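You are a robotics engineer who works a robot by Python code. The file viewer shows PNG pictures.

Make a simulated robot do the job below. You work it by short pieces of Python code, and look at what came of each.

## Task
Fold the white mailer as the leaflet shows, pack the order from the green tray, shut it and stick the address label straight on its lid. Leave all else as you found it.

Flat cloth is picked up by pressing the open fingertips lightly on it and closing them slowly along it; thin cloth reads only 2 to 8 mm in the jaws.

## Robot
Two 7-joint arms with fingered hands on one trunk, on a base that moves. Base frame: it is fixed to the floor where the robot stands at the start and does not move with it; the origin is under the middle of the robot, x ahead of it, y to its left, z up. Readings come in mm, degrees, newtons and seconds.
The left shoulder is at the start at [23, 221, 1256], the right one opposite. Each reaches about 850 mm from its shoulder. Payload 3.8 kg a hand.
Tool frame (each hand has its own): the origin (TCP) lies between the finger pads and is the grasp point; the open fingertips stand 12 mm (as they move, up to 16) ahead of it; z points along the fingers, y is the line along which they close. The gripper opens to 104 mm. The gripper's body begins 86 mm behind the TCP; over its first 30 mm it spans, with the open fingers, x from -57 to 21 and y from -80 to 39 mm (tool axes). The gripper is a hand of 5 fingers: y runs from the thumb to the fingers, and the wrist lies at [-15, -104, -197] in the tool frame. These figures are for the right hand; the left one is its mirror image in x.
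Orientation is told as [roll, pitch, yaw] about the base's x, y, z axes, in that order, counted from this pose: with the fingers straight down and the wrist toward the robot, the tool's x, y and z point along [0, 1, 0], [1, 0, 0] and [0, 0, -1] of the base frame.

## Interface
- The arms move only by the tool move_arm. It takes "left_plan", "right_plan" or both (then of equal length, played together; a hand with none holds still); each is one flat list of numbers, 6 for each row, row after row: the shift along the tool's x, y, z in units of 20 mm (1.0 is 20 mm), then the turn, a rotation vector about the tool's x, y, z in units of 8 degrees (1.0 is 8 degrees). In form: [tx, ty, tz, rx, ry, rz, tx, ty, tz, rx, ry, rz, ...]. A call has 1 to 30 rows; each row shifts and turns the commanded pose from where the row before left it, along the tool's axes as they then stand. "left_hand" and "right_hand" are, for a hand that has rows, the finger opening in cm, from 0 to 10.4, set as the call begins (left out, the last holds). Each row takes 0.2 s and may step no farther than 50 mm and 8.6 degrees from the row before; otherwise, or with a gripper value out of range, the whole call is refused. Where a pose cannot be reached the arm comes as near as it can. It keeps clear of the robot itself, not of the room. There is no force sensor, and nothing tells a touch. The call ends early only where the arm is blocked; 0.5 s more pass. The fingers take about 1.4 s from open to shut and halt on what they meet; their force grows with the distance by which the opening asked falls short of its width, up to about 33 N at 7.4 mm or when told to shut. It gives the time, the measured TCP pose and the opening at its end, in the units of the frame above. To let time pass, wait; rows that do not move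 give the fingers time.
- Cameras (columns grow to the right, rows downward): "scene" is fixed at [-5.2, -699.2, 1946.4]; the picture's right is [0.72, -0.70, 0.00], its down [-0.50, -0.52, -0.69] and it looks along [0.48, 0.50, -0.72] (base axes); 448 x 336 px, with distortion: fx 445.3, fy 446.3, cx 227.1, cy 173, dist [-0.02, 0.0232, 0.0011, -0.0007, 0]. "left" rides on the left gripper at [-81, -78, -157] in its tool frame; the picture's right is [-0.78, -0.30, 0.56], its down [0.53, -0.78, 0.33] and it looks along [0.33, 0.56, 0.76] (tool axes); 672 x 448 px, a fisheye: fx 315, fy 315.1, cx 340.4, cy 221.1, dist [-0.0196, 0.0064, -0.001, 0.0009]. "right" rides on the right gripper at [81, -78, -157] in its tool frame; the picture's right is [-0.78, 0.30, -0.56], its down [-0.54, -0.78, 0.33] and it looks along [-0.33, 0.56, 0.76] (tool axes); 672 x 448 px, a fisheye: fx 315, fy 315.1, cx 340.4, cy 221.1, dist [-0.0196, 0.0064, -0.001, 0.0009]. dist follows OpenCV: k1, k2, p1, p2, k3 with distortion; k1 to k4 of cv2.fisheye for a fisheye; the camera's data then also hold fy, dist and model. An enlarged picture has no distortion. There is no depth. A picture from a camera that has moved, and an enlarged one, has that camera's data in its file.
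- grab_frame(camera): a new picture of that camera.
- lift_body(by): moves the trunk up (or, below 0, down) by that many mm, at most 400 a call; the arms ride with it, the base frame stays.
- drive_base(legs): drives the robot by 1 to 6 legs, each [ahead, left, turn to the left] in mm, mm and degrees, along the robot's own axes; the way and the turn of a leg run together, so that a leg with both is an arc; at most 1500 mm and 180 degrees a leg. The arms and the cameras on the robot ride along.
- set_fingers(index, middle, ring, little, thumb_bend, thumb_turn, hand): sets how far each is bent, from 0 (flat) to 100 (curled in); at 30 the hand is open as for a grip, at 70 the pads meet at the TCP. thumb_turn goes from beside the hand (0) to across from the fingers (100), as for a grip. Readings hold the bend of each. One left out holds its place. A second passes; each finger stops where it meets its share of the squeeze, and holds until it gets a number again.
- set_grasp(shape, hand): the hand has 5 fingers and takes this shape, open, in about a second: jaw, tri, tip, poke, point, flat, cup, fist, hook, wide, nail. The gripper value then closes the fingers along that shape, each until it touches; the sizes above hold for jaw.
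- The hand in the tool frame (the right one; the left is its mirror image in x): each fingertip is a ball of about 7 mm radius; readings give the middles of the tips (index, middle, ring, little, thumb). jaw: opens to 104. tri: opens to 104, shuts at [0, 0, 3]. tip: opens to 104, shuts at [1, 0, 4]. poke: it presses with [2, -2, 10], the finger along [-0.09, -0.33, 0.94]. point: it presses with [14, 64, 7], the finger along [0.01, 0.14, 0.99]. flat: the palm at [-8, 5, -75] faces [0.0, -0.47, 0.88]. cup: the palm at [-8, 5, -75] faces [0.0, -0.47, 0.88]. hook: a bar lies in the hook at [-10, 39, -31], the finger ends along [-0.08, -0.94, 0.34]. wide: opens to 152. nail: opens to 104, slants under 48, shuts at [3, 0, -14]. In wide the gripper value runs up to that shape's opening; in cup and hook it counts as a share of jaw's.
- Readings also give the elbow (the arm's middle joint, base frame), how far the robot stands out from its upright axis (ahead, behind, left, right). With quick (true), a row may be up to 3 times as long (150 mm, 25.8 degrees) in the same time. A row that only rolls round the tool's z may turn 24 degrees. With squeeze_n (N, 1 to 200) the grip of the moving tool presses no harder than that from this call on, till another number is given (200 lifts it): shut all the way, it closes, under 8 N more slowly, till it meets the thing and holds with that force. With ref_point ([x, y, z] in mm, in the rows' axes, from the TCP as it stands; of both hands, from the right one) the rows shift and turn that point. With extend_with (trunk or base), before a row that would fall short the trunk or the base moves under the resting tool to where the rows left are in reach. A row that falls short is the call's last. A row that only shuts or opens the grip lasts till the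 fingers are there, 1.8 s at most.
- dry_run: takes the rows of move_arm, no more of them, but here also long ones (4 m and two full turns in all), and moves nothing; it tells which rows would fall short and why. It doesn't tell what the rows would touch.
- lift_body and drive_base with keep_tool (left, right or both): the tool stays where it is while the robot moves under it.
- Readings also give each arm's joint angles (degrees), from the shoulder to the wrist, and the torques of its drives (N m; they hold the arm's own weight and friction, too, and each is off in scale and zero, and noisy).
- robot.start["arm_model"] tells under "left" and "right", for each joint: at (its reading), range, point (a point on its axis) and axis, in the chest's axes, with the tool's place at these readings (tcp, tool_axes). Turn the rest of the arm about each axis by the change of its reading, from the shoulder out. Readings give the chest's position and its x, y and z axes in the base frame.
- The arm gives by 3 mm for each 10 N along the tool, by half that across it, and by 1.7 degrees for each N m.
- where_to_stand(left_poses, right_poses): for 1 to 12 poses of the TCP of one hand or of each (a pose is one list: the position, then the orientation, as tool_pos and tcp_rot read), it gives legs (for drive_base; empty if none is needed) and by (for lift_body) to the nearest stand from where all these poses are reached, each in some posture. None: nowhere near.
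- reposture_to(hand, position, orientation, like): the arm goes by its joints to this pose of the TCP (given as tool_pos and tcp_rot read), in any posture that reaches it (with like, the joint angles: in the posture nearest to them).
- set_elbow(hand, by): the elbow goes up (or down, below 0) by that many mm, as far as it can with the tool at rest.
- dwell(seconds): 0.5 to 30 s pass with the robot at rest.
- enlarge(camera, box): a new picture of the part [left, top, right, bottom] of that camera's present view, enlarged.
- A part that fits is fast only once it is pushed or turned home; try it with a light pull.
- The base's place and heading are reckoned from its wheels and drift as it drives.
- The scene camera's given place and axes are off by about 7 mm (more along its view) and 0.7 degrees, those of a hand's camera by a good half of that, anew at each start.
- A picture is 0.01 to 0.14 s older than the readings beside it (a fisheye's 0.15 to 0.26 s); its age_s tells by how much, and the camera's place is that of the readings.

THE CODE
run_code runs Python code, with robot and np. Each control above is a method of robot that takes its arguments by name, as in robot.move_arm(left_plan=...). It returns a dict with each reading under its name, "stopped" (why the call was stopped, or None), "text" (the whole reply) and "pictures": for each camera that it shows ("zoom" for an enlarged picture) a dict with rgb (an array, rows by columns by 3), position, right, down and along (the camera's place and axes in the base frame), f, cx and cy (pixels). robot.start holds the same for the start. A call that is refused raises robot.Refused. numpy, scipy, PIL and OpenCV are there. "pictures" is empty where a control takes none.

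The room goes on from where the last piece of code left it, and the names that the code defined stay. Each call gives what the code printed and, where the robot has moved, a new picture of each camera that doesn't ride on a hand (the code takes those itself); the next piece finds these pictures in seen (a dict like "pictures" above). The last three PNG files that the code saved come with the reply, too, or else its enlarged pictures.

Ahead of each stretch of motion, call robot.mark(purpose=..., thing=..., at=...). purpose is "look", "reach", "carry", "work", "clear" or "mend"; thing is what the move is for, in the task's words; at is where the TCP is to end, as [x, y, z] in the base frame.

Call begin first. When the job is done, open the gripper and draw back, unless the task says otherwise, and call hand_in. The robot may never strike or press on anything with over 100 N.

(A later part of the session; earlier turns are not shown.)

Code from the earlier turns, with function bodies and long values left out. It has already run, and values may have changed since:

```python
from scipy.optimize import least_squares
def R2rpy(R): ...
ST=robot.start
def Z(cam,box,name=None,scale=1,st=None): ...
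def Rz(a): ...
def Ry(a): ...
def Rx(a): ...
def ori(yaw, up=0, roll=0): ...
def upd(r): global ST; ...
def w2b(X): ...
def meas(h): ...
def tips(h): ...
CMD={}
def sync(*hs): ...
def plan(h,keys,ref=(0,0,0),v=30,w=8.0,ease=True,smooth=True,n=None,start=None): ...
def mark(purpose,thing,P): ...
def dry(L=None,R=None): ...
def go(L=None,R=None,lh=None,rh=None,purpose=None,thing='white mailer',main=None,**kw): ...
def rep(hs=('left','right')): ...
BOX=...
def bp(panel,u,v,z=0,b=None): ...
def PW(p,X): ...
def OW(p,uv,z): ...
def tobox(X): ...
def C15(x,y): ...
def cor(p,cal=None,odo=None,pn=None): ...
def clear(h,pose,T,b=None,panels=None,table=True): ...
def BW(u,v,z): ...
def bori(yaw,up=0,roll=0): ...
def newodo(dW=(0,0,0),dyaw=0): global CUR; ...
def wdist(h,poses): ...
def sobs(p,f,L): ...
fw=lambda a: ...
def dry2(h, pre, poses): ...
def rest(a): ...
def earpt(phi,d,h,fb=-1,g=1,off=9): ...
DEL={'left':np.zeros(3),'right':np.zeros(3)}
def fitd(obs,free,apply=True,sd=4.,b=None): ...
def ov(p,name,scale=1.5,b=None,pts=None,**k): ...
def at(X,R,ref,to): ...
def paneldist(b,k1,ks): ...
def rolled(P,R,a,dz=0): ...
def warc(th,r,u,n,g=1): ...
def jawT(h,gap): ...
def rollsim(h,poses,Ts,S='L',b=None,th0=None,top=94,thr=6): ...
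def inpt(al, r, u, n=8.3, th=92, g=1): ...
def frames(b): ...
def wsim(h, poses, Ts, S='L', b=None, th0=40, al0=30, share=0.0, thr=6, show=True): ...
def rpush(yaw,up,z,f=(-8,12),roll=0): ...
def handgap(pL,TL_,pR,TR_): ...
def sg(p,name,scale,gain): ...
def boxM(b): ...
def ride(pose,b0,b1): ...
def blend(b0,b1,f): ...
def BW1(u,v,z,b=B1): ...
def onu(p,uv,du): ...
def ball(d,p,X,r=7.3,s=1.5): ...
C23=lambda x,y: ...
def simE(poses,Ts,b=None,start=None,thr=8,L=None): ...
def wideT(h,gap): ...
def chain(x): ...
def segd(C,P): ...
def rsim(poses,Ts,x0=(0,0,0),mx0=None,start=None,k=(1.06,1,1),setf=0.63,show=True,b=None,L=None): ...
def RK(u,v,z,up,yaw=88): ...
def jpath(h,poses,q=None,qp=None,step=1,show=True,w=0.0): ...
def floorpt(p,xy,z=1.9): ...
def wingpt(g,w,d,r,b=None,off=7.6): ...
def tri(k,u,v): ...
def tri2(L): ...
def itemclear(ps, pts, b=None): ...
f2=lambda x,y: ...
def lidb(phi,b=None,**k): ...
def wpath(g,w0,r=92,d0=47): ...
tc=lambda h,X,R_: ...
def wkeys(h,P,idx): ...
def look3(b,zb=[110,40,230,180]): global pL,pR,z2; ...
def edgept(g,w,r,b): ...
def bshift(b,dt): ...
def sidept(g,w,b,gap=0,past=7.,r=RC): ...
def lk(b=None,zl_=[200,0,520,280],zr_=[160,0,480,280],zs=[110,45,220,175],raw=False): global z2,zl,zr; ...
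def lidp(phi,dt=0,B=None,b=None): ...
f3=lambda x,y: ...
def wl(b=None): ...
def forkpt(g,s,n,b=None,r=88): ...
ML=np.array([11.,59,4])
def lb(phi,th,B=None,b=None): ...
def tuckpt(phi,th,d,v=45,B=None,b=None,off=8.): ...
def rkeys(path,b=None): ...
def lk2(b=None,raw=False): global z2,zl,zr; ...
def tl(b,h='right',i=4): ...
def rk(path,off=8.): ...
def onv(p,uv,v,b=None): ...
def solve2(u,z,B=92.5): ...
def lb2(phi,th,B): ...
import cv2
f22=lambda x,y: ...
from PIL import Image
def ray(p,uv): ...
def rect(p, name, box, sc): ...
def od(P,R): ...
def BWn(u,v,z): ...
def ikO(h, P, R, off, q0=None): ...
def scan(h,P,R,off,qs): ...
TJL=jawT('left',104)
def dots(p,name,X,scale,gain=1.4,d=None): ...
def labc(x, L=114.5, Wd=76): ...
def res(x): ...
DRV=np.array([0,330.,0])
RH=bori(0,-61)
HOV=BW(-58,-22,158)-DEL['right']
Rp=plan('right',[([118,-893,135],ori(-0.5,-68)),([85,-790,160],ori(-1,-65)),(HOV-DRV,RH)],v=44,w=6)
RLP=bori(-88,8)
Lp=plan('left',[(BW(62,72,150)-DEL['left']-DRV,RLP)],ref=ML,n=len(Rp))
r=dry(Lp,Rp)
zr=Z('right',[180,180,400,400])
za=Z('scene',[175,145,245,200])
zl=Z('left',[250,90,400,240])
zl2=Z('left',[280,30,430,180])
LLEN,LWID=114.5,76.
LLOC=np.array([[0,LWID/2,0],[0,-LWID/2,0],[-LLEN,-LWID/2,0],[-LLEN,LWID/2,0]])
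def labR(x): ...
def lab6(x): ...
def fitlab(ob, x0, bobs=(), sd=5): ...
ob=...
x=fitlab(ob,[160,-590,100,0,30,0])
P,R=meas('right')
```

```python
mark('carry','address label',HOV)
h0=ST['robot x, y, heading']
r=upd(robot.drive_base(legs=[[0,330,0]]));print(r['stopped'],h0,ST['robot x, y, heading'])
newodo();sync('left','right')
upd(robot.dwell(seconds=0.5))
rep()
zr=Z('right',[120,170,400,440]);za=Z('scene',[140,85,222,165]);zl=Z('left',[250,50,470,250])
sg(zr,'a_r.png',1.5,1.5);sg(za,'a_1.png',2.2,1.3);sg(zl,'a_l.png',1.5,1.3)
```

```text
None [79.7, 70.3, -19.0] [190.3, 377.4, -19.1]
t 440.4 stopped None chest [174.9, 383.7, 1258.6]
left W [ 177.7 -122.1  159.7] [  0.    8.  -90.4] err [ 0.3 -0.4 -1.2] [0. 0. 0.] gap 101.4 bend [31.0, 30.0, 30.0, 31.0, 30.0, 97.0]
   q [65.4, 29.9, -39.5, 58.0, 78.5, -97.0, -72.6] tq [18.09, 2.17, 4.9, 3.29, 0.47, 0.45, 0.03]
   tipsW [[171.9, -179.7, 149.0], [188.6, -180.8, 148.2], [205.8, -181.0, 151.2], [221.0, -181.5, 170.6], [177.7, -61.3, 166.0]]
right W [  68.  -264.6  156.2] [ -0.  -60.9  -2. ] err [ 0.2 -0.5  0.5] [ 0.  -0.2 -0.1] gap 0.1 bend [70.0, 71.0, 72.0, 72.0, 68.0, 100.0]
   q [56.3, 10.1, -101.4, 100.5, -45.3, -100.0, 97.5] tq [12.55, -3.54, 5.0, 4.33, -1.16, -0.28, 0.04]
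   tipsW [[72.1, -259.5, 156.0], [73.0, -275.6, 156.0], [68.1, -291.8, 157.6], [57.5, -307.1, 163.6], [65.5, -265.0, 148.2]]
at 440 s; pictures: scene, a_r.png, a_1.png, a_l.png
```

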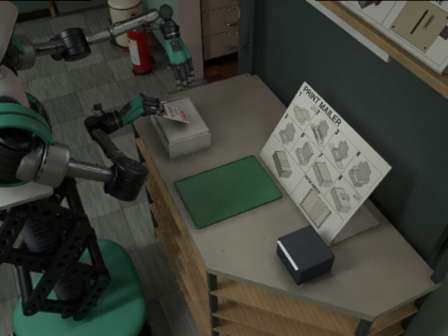

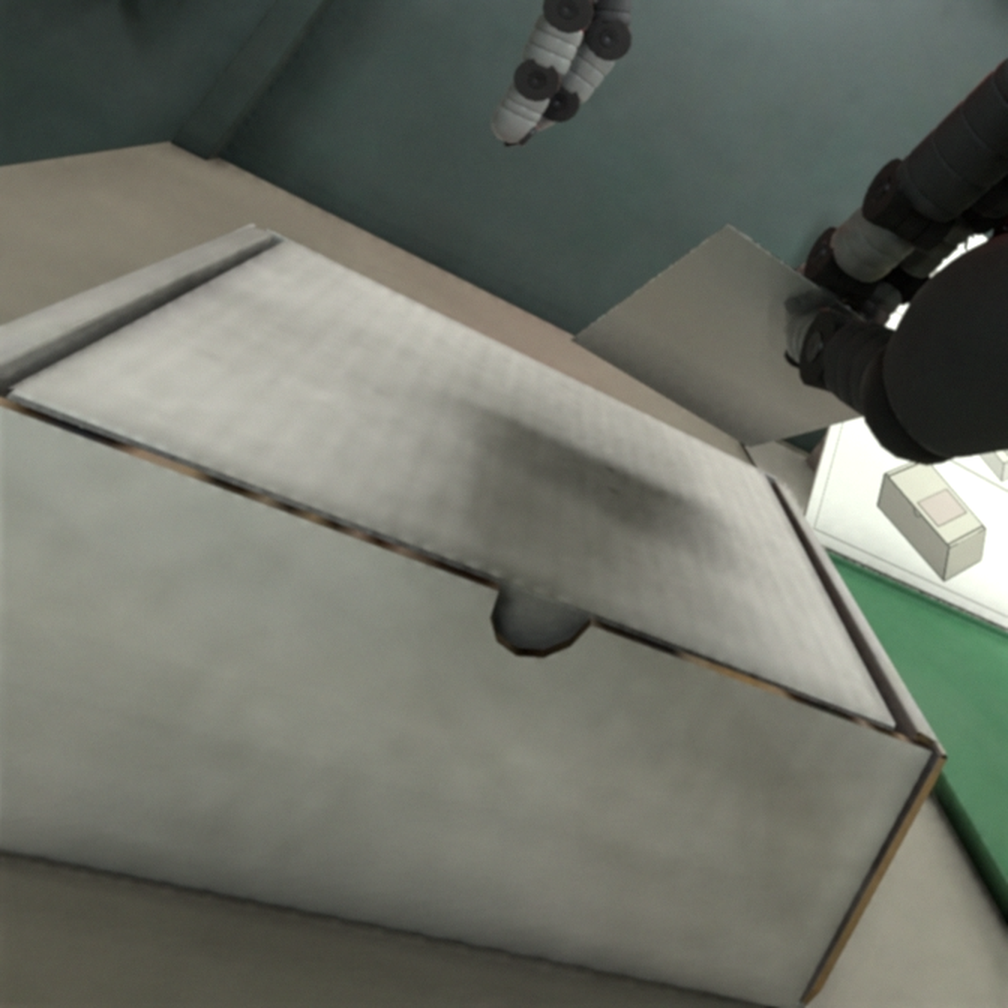

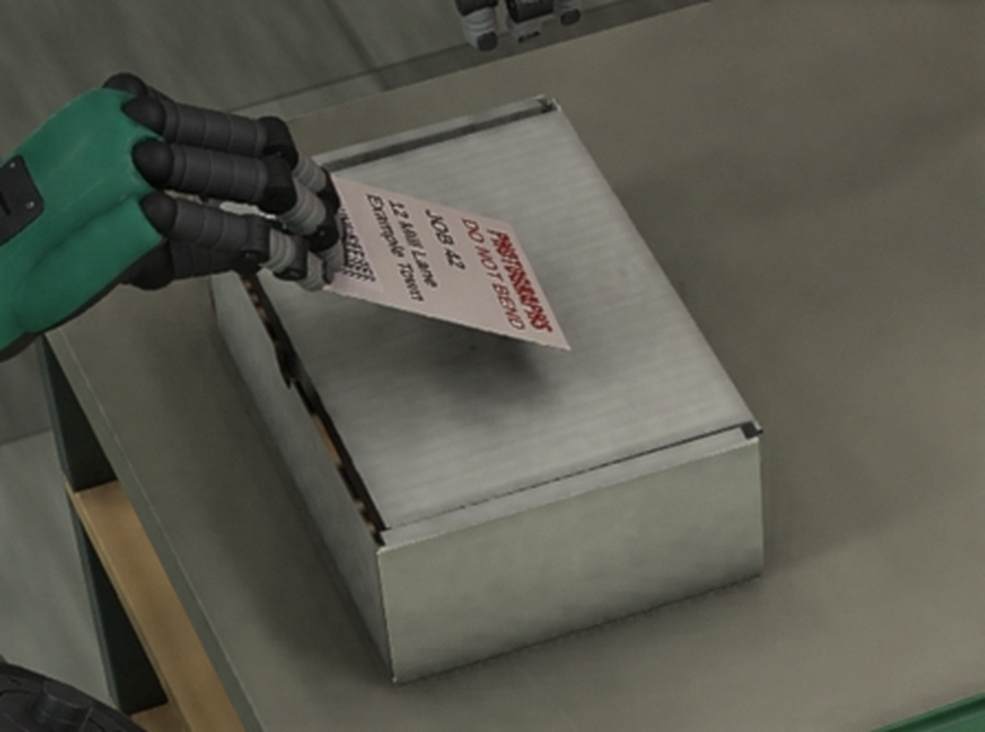

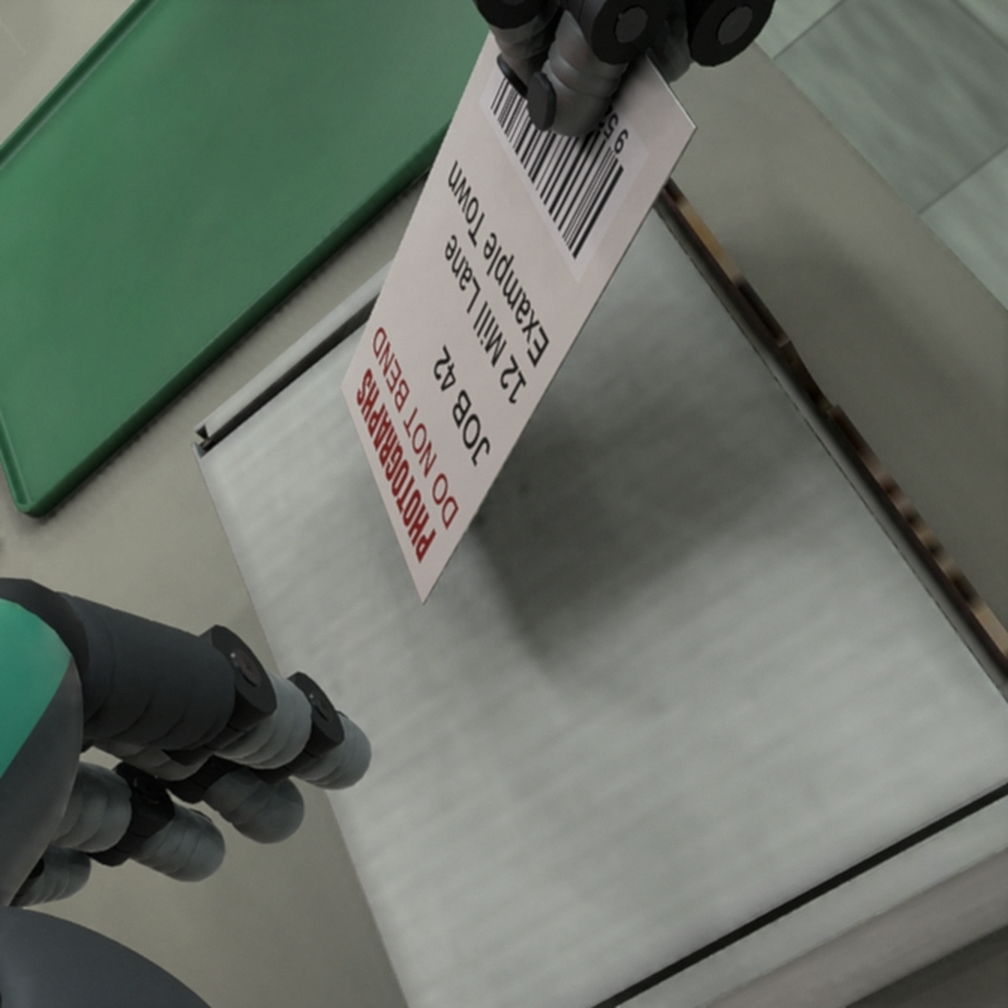

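```python
zl2=Z('left',[250,50,540,330]);sg(zl2,'a_l.png',1.5,1.4)
ob=[(zr,C15(573,338),0),(zr,C15(751,447),1),(zr,C15(727,225),3),(za,f22(509,223),0),(za,f22(570,349),1),(zl,C15(424,603),0),(zl,C15(342,386),1),(zl,C15(696,126),3)]
bo=sobs(zr,C15,[(253,225,'oL',76.5,188),(943,757,'oR',-76.5,-188)])+sobs(za,f22,[(396,684,'base',-75,-117.5),(763,574,'base',75,-117.5),(379,549,'oR',-76.5,-188),(760,439,'oR',76.5,-188),(543,96,'oL',76.5,188)])+sobs(zl,C15,[(197,426,'oR',76.5,-188)])
x=fitlab(ob,[154,-265,100,0,30,0],bo,sd=8)
P,R=meas('right');print('in tool',((lab6(x)-x[6:9]-P)@R).round(1))
```

```text
far mid [ 150.6 -268.5   97.1] yaw,pitch,roll [-2.6 33.5  3.7] dR [-2.6  6.4  0.8] dL [-3.5  5.1  4. ] dbox [ 1.1 -0.4  0.5]
res [0.7 0.9 0.9 1.3 0.2 1.1 0.  0.3 0.4 0.9 0.8 1.1 1.5 0.5 0.5 1.4]
in tool [[ 30.5  -8.2 104.4]
 [-45.3 -13.4 103.3]
 [-44.2  -4.6 -10.9]
 [ 31.6   0.7  -9.7]]
at 440 s; pictures: a_l.png
```

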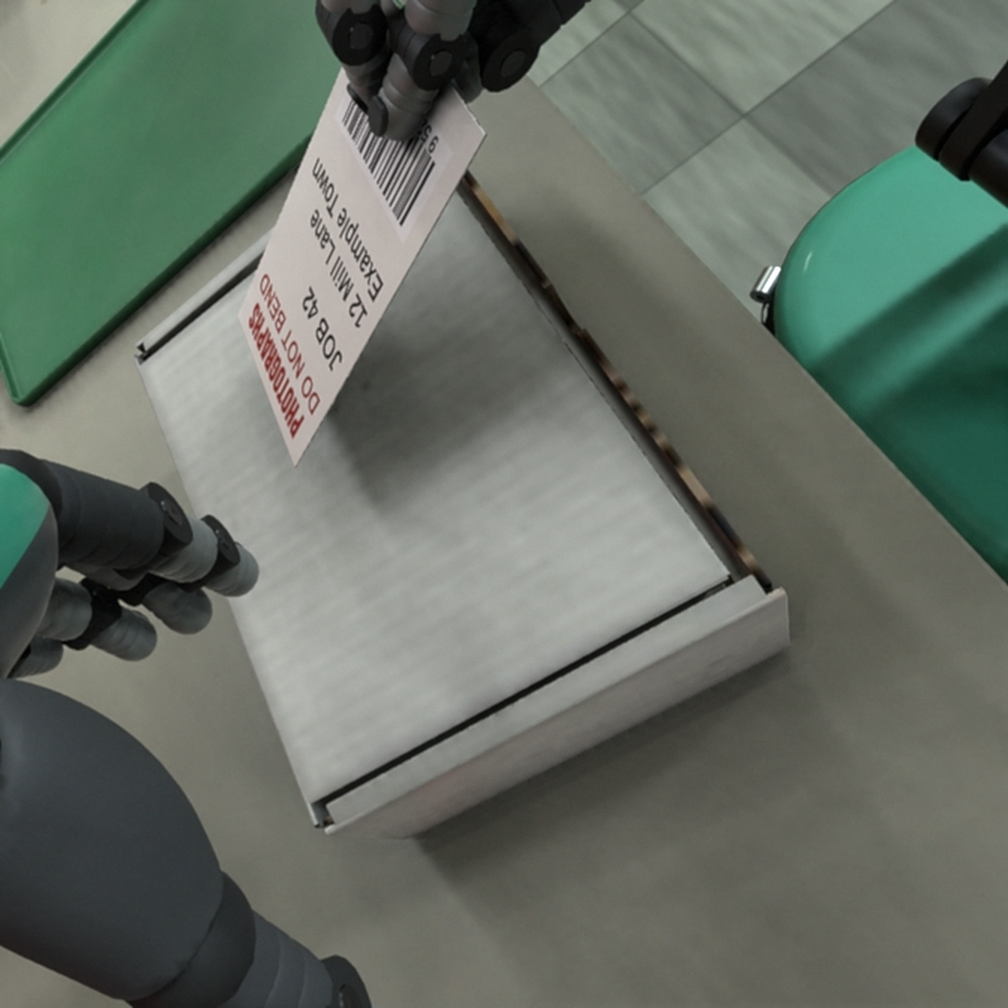

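```python
ob+=[(zl2,C15(295,465),0),(zl2,C15(239,318),1),(zl2,C15(486,133),3)]
bo+=sobs(zl2,C15,[(785,590,'oL',-76.5,188),(327,833,'oL',76.5,188),(790,648,'base',-75,117.5),(139,341,'oR',76.5,-188)])
x=fitlab(ob,x[:6],bo,sd=8)
BOX['t']+=x[12];BOX['s']+=x[13];BOX['yaw']+=x[14];DEL['right']=x[6:9].copy();DEL['left']=x[9:12].copy()
print({k:round(BOX[k],1) for k in ('t','s','yaw')})
P,R=meas('right');LT=(lab6(x)-x[6:9]-P)@R;print('in tool',LT.round(1))
print('label in box',tobox(lab6(x)).round(1))
print('lid corners from zl2',[tobox(OW(zl2,C15(*q),z-DEL['left'][2])[0]+DEL['left']).round(1).tolist() for q,z in (((728,578),70),((318,802),72),((147,361),72))])
print('lid z',[tobox(bp('lid',u,0)).round(1) for u in (145,217,290)])
RLT=R.T@labR(x)   # label axes in the tool frame
FM=LT[:2].mean(0) # far edge middle in the tool frame
for al in (18,21,24):
    Rl_=Rz(BOX['yaw'])@Ry(al);Rt=Rl_@RLT.T;Pf=BW(57.5,-20.2,72.5)
    pose=(Pf-Rt@FM,Rt)
    print(al,R2rpy(Rt).round(1),tobox(pose[0]).round(1),[clear('right',pose,T_,panels=['lid','F']) for T_ in (np.array(ST['right_fingertips']),jawT('right',14))])
```

```text
far mid [ 150.7 -269.2   97.4] yaw,pitch,roll [-2.7 33.7  3.9] dR [-2.6  5.9  1.2] dL [-3.2  2.5  2.7] dbox [ 1.6  0.  -0. ]
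res [0.6 0.8 1.1 2.3 0.5 0.1 0.4 0.5 1.2 1.9 0.2 0.3 0.2 0.4 1.7 2.7 1.2 2.3 1.6 0.8 0.8 2.  2.8]
{'t': np.float64(128.7), 's': np.float64(-239.8), 'yaw': np.float64(-2.0)}
in tool [[ 30.3  -7.9 104.6]
 [-45.5 -13.6 103.3]
 [-44.3  -4.3 -10.8]
 [ 31.5   1.3  -9.5]]
label in box [[ 24.9   9.3  99.6]
 [ 21.1 -66.4  95.3]
 [-74.2 -65.2 158.9]
 [-70.3  10.5 163.2]]
Traceback (most recent call last):
  File "code332", line 8, in <module>
    print('lid corners from zl2',[tobox(OW(zl2,C15(*q),z-DEL['left'][2])[0]+DEL['left']).round(1).tolist() for q,z in (((728,578),70),((318,802),72),((147,361),72))])
                                        ~~^^^^^^^^^^^^^^^^^^^^^^^^^^^^^^
  File "code22", line 2, in OW
    def OW(p,uv,z): return b2w(onz(cor(p),uv,ZT+z))
                               ~~~^^^^^^^^^^^^^^^^
  File "code4", line 35, in onz
    v=ray(p,uv); o=np.array(p['position'],float); t=(z-o[2])/v[:,2]
                                                             ~^^^^^
IndexError: too many indices for array: array is 1-dimensional, but 2 were indexed
at 440 s; pictures: none, as the robot has not moved
```

```python
import linecache,re,ast
defs={}
for k in sorted([k for k in linecache.cache if re.fullmatch(r'code\d+',k)],key=lambda k:int(k[4:])):
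    src=''.join(linecache.cache[k][2])
    try: tr=ast.parse(src)
    except Exception: continue
    for nd in tr.body:
        if isinstance(nd,ast.FunctionDef): defs.setdefault(nd.name,[]).append((k,ast.get_source_segment(src,nd)))
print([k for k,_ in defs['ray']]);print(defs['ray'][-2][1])
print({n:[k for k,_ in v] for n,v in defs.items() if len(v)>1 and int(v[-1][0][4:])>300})
```

```text
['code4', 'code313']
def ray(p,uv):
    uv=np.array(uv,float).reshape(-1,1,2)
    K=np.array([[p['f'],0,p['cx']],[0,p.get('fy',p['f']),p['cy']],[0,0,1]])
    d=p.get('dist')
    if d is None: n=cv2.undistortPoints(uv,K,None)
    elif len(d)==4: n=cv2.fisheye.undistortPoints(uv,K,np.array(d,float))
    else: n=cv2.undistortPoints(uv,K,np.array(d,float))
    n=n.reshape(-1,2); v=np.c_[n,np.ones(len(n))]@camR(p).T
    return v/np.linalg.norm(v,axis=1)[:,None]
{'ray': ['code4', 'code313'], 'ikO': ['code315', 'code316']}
at 440 s; pictures: none, as the robot has not moved
```

```python
exec(defs['ray'][0][1])
print('lid corners from zl2',[tobox(OW(zl2,C15(*q),z-DEL['left'][2])[0]+DEL['left']).round(1).tolist() for q,z in (((728,578),69),((318,802),72),((147,361),72))])
print('lid z',[tobox(bp('lid',u,0)).round(1) for u in (145,217,290)])
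RLT=R.T@labR(x)   # label axes in the tool frame
FM=LT[:2].mean(0) # far edge middle in the tool frame
for al in (18,21,24):
    Rl_=Rz(BOX['yaw'])@Ry(al);Rt=Rl_@RLT.T;Pf=BW(57.5,-20.2,72.5)
    pose=(Pf-Rt@FM,Rt)
    print(al,R2rpy(Rt).round(1),tobox(pose[0]).round(1),[clear('right',pose,T_,panels=['lid','F']) for T_ in (np.array(ST['right_fingertips']),jawT('right',14))])
ov(zl2,'a_l.png',1.5,gain=1.4,only=['base','F','B','lid','oL','oR'],pts=list(lab6(x))+list(tips('left')+DEL['left']))
ov(za,'a_1.png',2.2,gain=1.4,only=['base','F','B','lid','oL','oR'],pts=list(lab6(x))+list(tips('left')+DEL['left']))
```

```text
lid corners from zl2 [[-66.0, 105.5, 69.0], [75.8, 106.1, 72.0], [73.8, -105.2, 72.0]]
lid z [array([76.4, -0. , 71.4]), array([ 4.8, -0. , 70.4]), array([-67.7,   0. ,  69.3])]
18 [-16.4 -76.   15.9] [-41.8 -13.4 106.6] [{'lid': (11.9, 'thumb', [300, -13, -21]), 'F': (8.1, 'thumb', [-162, -13, -7]), 'table': (70.3, 'thumb')}, {'lid': (7.2, 'thumb', [292, -13, -18]), 'F': (4.2, 'thumb', [-159, -13, 1]), 'table': (69.5, 'thumb')}]
21 [-13.2 -73.1  12.8] [-39.8 -13.4 111.7] [{'lid': (18.2, 'thumb', [298, -13, -28]), 'F': (14.7, 'thumb', [-170, -13, -5]), 'table': (80.3, 'thumb')}, {'lid': (13.9, 'thumb', [291, -13, -25]), 'F': (10.6, 'thumb', [-165, -13, -6]), 'table': (79.2, 'thumb')}]
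24 [-11.  -70.2  10.7] [-37.7 -13.4 116.7] [{'lid': (24.7, 'thumb', [297, -13, -36]), 'F': (21.4, 'thumb', [-177, -13, -4]), 'table': (90.2, 'thumb')}, {'lid': (20.6, 'thumb', [290, -13, -31]), 'F': (17.3, 'thumb', [-172, -13, -5]), 'table': (87.2, 'thumb')}]
at 440 s; pictures: a_l.png, a_1.png
```

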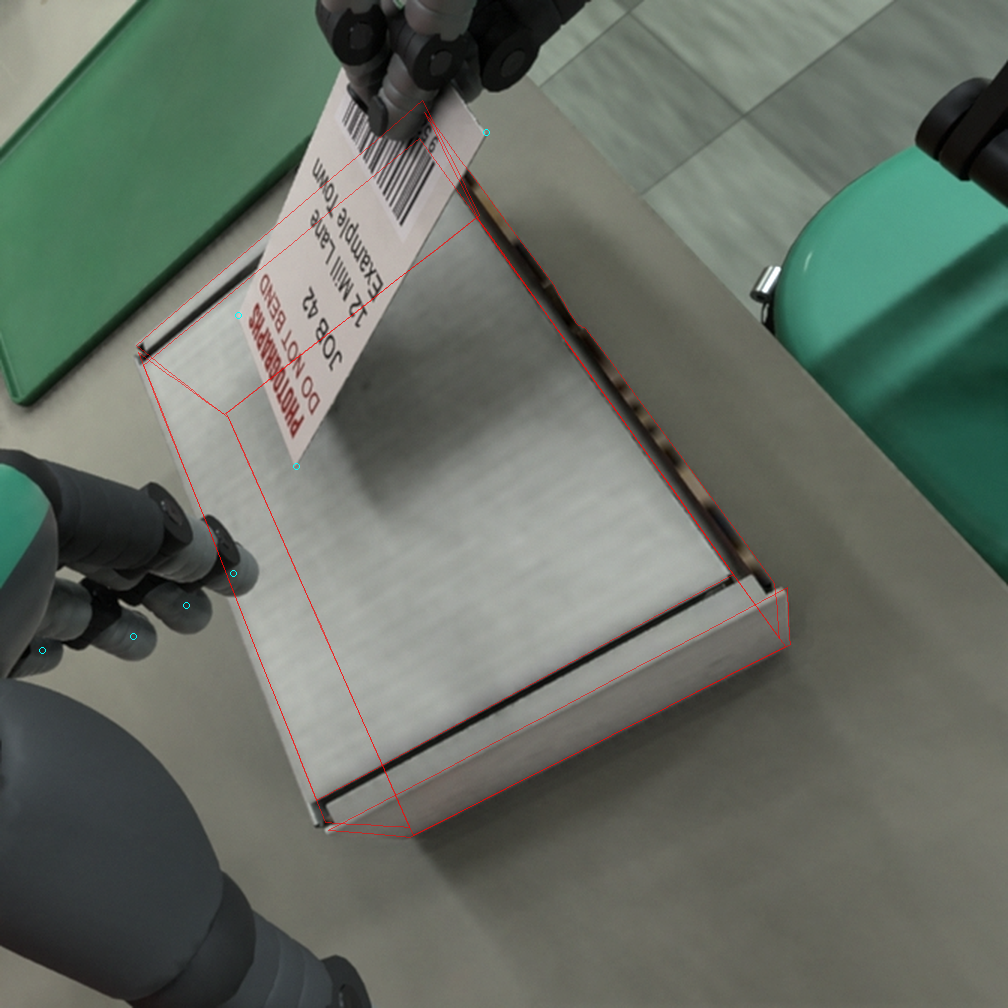

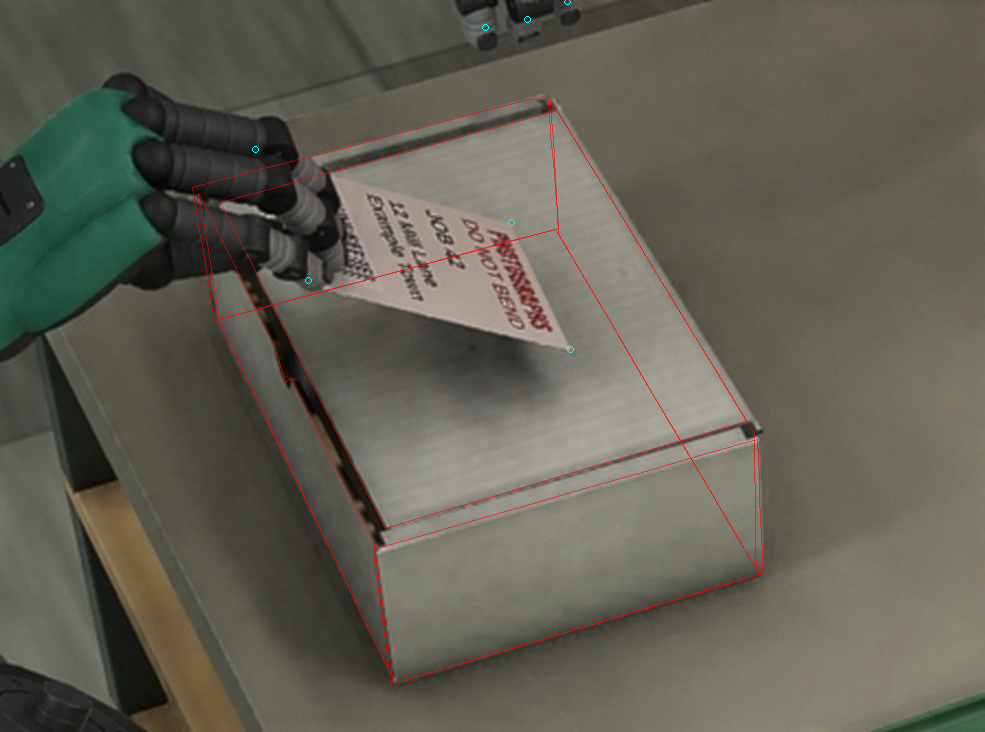

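```python
UF,VF=61.,-20.2
Rl_=Rz(BOX['yaw'])@Ry(21);Rt=Rl_@RLT.T
Rp=plan('right',[(BW(50,-22,86)-DEL['right'],None),(BW(UF,VF,76.5)-DEL['right'],Rt)],ref=FM,v=12,w=3.5)
# turn early: use the final orientation from the first key on
Rp=plan('right',[(BW(52,-22,87)-DEL['right'],Rt),(BW(UF,VF,76.5)-DEL['right'],Rt)],ref=FM,v=12,w=3.5)
for p_,r_ in Rp: print(tobox(p_+LT@r_.T+DEL['right'])[:2,2].round(1),end=' ')
r=dry(R=Rp)
if 'every row' in r['text']:
    go(R=Rp,purpose='carry',thing='address label')
    upd(robot.dwell(seconds=0.6));rep(('right',))
    zr=Z('right',[150,200,400,440]);za=Z('scene',[140,85,222,165]);zl2=Z('left',[250,50,540,330])
    sg(zr,'a_r.png',1.5,1.6);sg(za,'a_1.png',2.2,1.3);sg(zl2,'a_l.png',1.5,1.4)
```

```text
[98.2 94.5] [96.2 93.6] [93.  91.4] [88.8 88.3] [81.8 81.8] [76.5 76.5] dry 6 rows: every row is in reach
right fingertips at the last pose, as now bent (base frame): [[688.0, 308.0, 965.0], [683.0, 293.0, 966.0], [674.0, 280.0, 968.0], [658.0, 268.0, 973.0], [682.0, 305.0, 957.0]]
t 443.2 stopped None chest [174.9, 383.5, 1258.4]
right W [  93.6 -256.6  113.4] [-12.9 -73.   12.3] err [-0.9  1.4 -1.1] [ 0.1  0.1 -0.2] gap 0.1 bend [70.0, 71.0, 71.0, 72.0, 69.0, 100.0]
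   q [51.9, 6.0, -105.5, 81.5, -60.0, -95.1, 106.8] tq [12.67, -3.68, 4.46, 3.79, -0.98, -0.49, 0.04]
   tipsW [[97.5, -251.3, 113.7], [98.2, -267.4, 115.6], [94.5, -285.1, 117.1], [83.1, -299.0, 121.5], [92.9, -258.4, 105.4]]
at 443 s; pictures: scene, a_r.png, a_1.png, a_l.png
```

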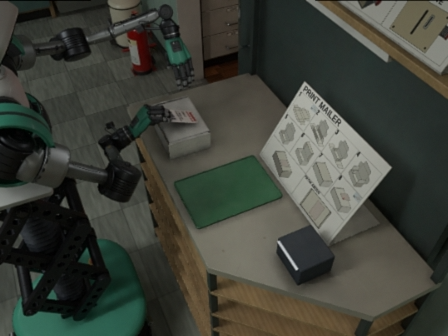

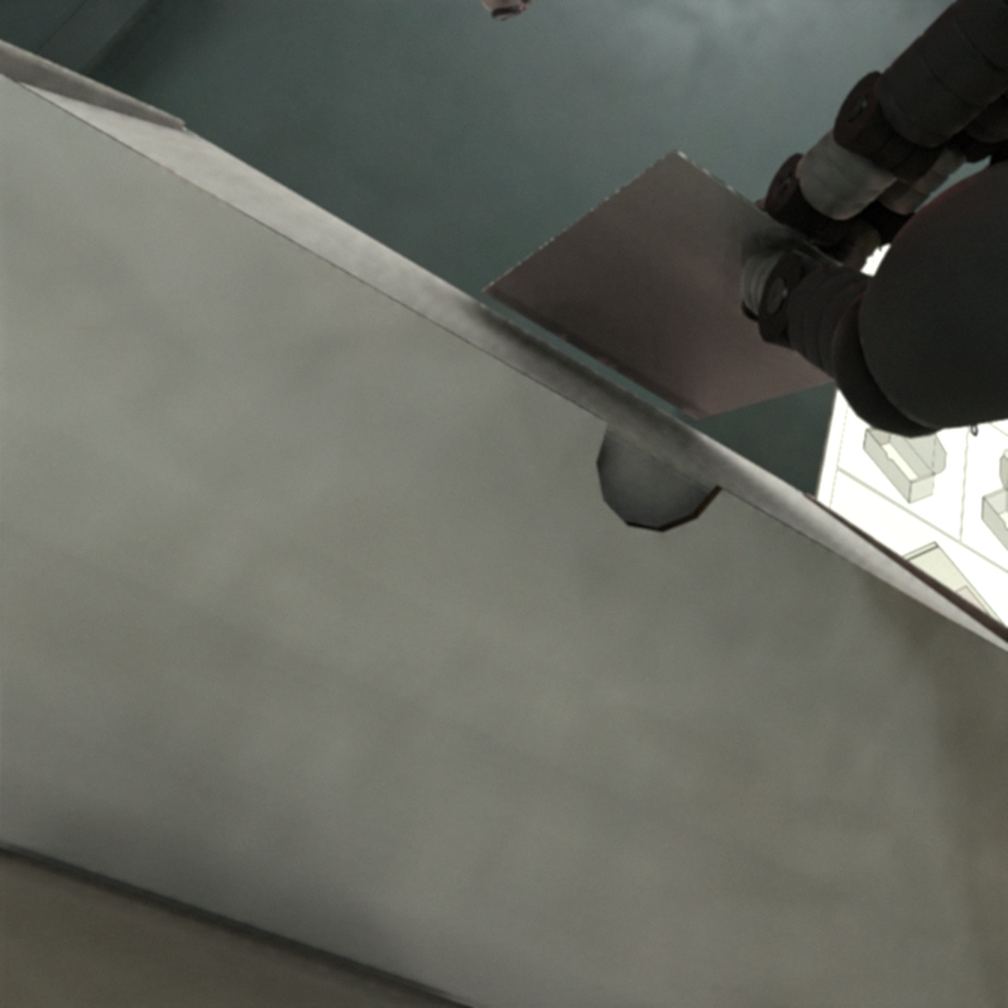

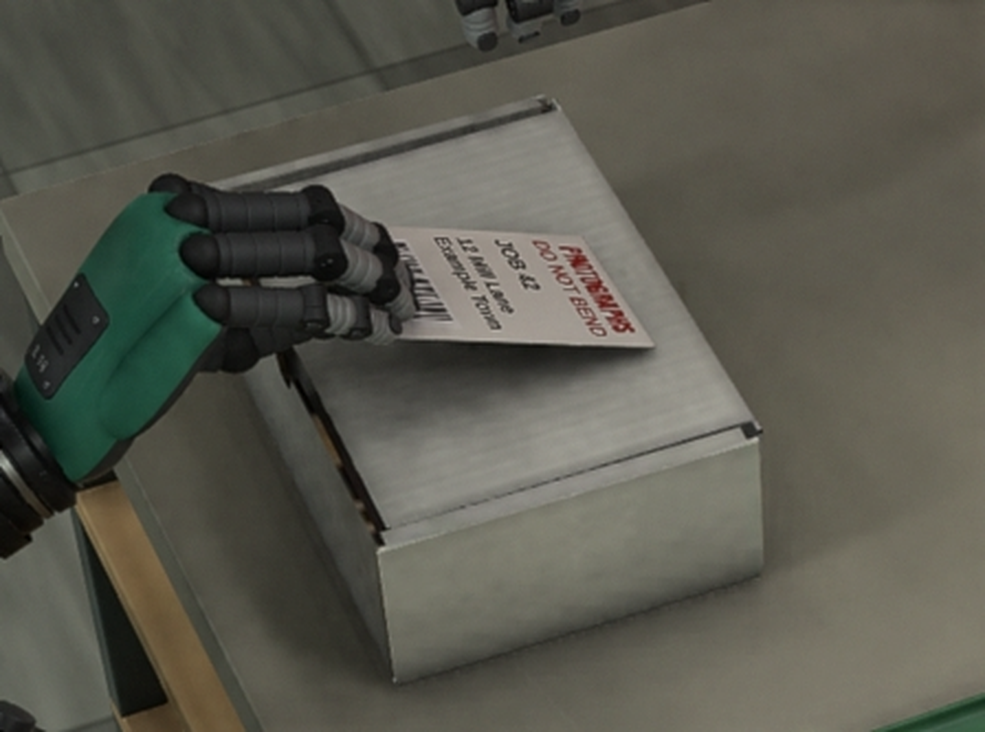

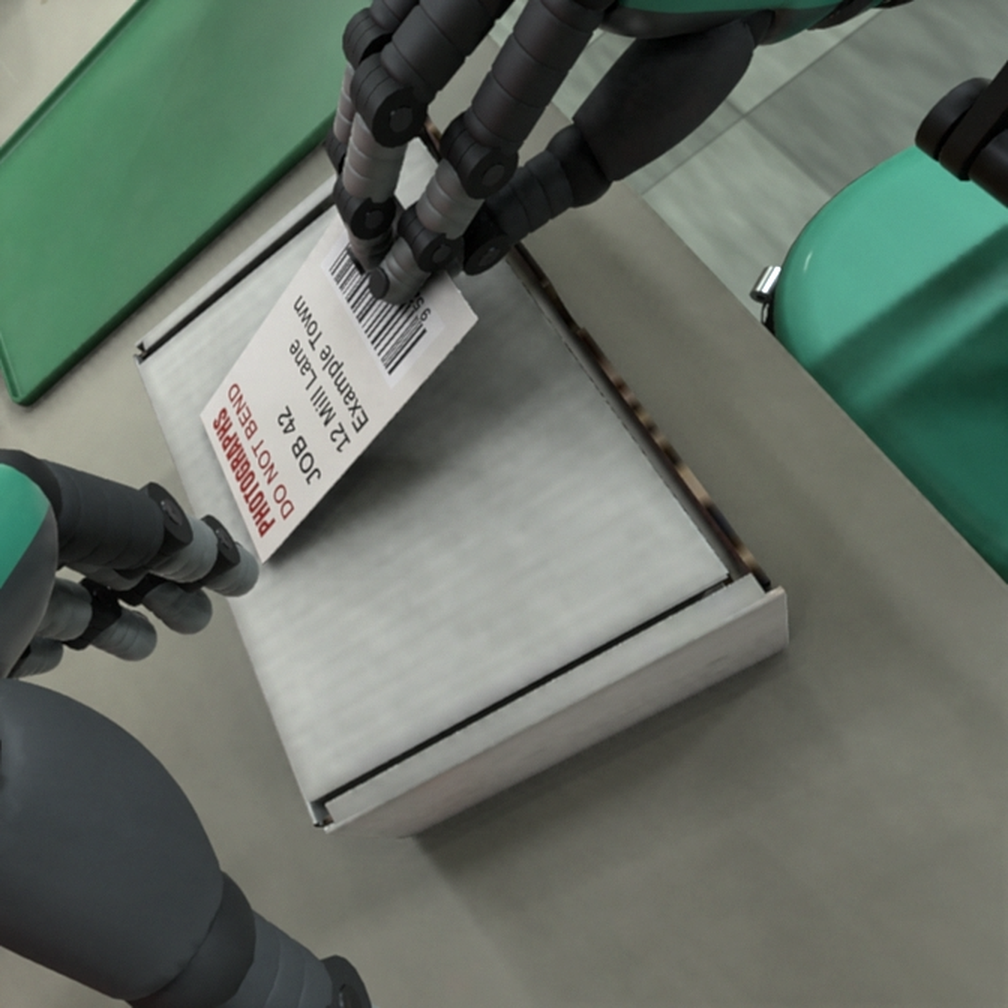

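```python
ob=[(zr,C15(482,291),0),(zr,C15(697,420),1),(zr,C15(677,150),3),(za,f22(585,235),0),(za,f22(654,347),1),(zl2,C15(264,562),0),(zl2,C15(201,416),1),(zl2,C15(477,319),3)]
bo=sobs(zr,C15,[(182,119,'oL',76.5,188)])+sobs(za,f22,[(396,684,'base',-75,-117.5),(763,574,'base',75,-117.5),(379,549,'oR',-76.5,-188),(760,439,'oR',76.5,-188),(543,96,'oL',76.5,188)])
bo+=sobs(zl2,C15,[(785,590,'oL',-76.5,188),(327,833,'oL',76.5,188),(790,648,'base',-75,117.5),(139,341,'oR',76.5,-188)])
x2=fitlab(ob,list(BW(61,-20,76))+[-2,21,0],bo,sd=4)
print(tobox(lab6(x2)-[x2[12],x2[13],0]).round(1))
def topview(p,name,z,sc=4,gain=1.4,d=None):
    us=np.arange(95,-95,-1/sc);vs=np.arange(130,-130,-1/sc);V,U=np.meshgrid(vs,us)
    X=np.array([BOX['t'],BOX['s'],0])+np.c_[U.ravel(),V.ravel(),np.full(U.size,z)]@Rz(BOX['yaw']).T-(DEL.get(p['cam'],0) if d is None else d)
    uv=np.array(PW(p,X),np.float32).reshape(len(us),len(vs),2)
    im=cv2.remap(p['rgb'],uv[...,0],uv[...,1],cv2.INTER_CUBIC);im=np.clip(im*gain,0,255).astype(np.uint8)
    raw=im.copy()
    for v in (VF+38,VF-38): cv2.line(im,(int((130-v)*sc),0),(int((130-v)*sc),im.shape[0]),(0,200,255),1)
    for u in (UF,UF-114.5,78): cv2.line(im,(0,int((95-u)*sc)),(im.shape[1],int((95-u)*sc)),(0,200,255),1)
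    Image.fromarray(im).save(name);return raw
topview(zl2,'a_l.png',75);topview(za,'a_1.png',75);
```

```text
far mid [ 185.9 -260.1   75.7] yaw,pitch,roll [-2.1 22.6 -0.4] dR [-8.9  7.8  2.4] dL [-3.4  2.1  1.3] dbox [ 0.1 -0.2  0.1]
res [1.5 0.5 0.5 1.1 0.4 2.1 0.7 0.6 2.1 0.3 1.4 2.2 0.8 2.2 1.  0.3 1.9 3.1]
[[ 57.8  19.9  75.5]
 [ 57.8 -56.1  75.9]
 [-47.9 -55.9 120. ]
 [-47.9  20.1 119.6]]
at 443 s; pictures: a_l.png, a_1.png
```

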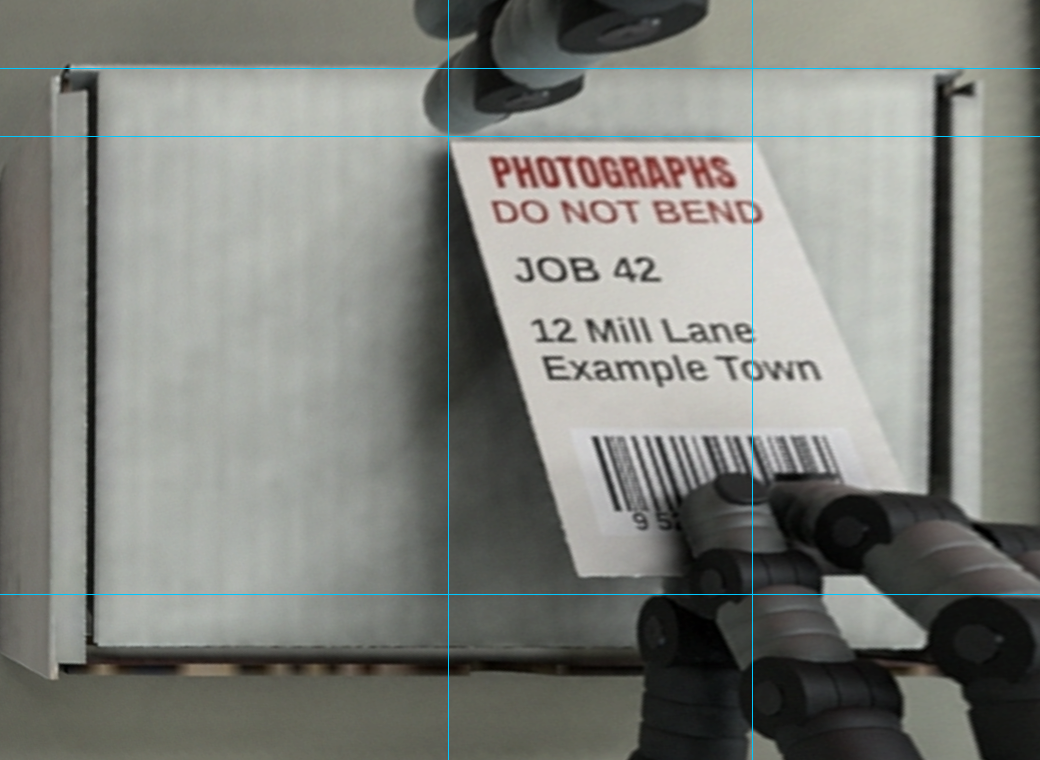

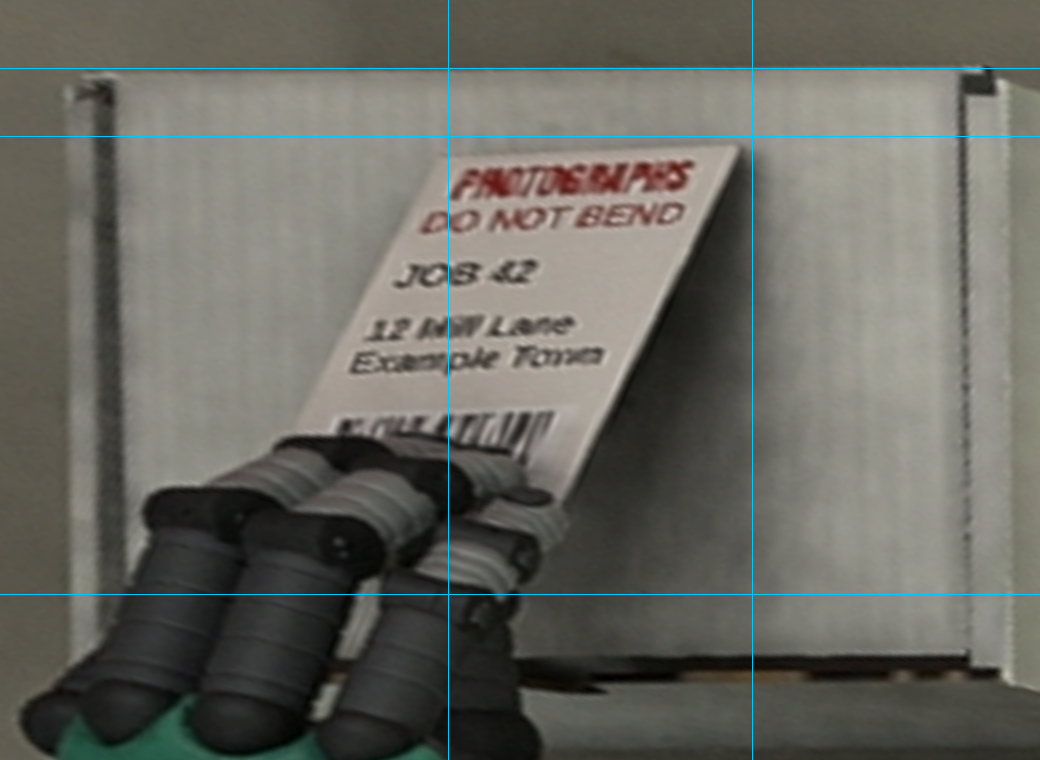

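```python
DEL['left']=np.array([-3.3,2.2,1.8])
vb=Rz(BOX['yaw'])@[0,1,0];ub=Rz(BOX['yaw'])@[1,0,0]
P,R=CMD['right'];pf=P+R@FM
Rp=plan('right',[(pf+ub*1.7-vb*1.6+[0,0,-2],None),(pf+ub*1.8-vb*1.7+[0,0,-5.2],None)],ref=FM,v=1.5,ease=False)
IL=np.array([-5.6,58.6,2.9])
Lp=plan('left',[(BW(53,5,118)-DEL['left'],RLP),(BW(53,-19,89)-DEL['left'],RLP)],ref=IL,v=20)
Rp=[CMD['right']]*(len(Lp)-len(Rp))+Rp if len(Lp)>len(Rp) else Rp
print(len(Lp),len(Rp),handgap(Lp[-1],TJL,Rp[-1],jawT('right',20)),clear('left',(Lp[-1][0]+DEL['left'],Lp[-1][1]),TJL,panels=['lid','pL']))
r=dry(Lp,Rp)
if 'every row' in r['text']:
    go(Lp,Rp,purpose='carry',thing='address label',main='right')
    upd(robot.dwell(seconds=0.6));rep();print(tobox(tips('left')+DEL['left']))
    zr=Z('right',[190,210,350,370]);za=Z('scene',[155,90,215,145]);zl2=Z('left',[270,130,470,330])
    sg(zr,'a_r.png',1.5,1.6);sg(za,'a_1.png',2.2,1.3);sg(zl2,'a_l.png',1.5,1.4)
```

```text
7 7 (62, 'index', 'middle') {'lid': (8.5, 'middle', [150, -18, -17]), 'pL': (26.2, 'thumb', [54, 206, -33]), 'table': (80.6, 'middle')}
dry 7 rows: every row is in reach
left fingertips at the last pose, as now bent (base frame): [[766.0, 271.0, 938.0], [782.0, 265.0, 936.0], [797.0, 258.0, 940.0], [812.0, 254.0, 959.0], [809.0, 380.0, 954.0]]
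right fingertips at the last pose, as now bent (base frame): [[689.0, 306.0, 960.0], [684.0, 291.0, 962.0], [675.0, 276.0, 963.0], [659.0, 266.0, 968.0], [683.0, 301.0, 952.0]]
t 445.7 stopped None chest [174.9, 383.5, 1258.4]
left W [ 191.8 -206.1   94.9] [ -0.2   8.1 -89.8] err [ 2.2 -0.9 -3.3] [0.1 0.2 0.2] gap 101.4 bend [31.0, 30.0, 30.0, 31.0, 30.0, 97.0]
   q [63.4, 19.1, -43.1, 50.9, 73.4, -87.8, -71.2] tq [18.64, 1.37, 4.84, 4.02, 0.6, 0.49, -0.05]
   tipsW [[186.5, -263.6, 84.1], [203.2, -264.5, 83.2], [220.5, -264.6, 86.2], [235.8, -265.0, 105.5], [191.1, -145.3, 101.4]]
right W [  96.4 -259.5  108.4] [-12.9 -73.   12.4] err [ 0.1  0.2 -0.9] [ 0.1  0.1 -0.1] gap 0.1 bend [70.0, 71.0, 72.0, 72.0, 68.0, 100.0]
   q [51.5, 6.0, -105.6, 80.3, -60.3, -94.7, 107.8] tq [12.65, -4.0, 4.34, 4.02, -0.96, -0.52, 0.08]
   tipsW [[100.3, -254.3, 108.7], [100.8, -270.7, 110.5], [96.6, -286.7, 111.3], [86.0, -302.0, 116.5], [95.7, -261.3, 100.4]]
[[ 55.2 -19.7  85.9]
 [ 71.9 -20.   85. ]
 [ 89.2 -19.5  88. ]
 [104.5 -19.3 107.3]
 [ 55.7  98.8 103.2]]
at 446 s; pictures: scene, a_r.png, a_1.png, a_l.png
```

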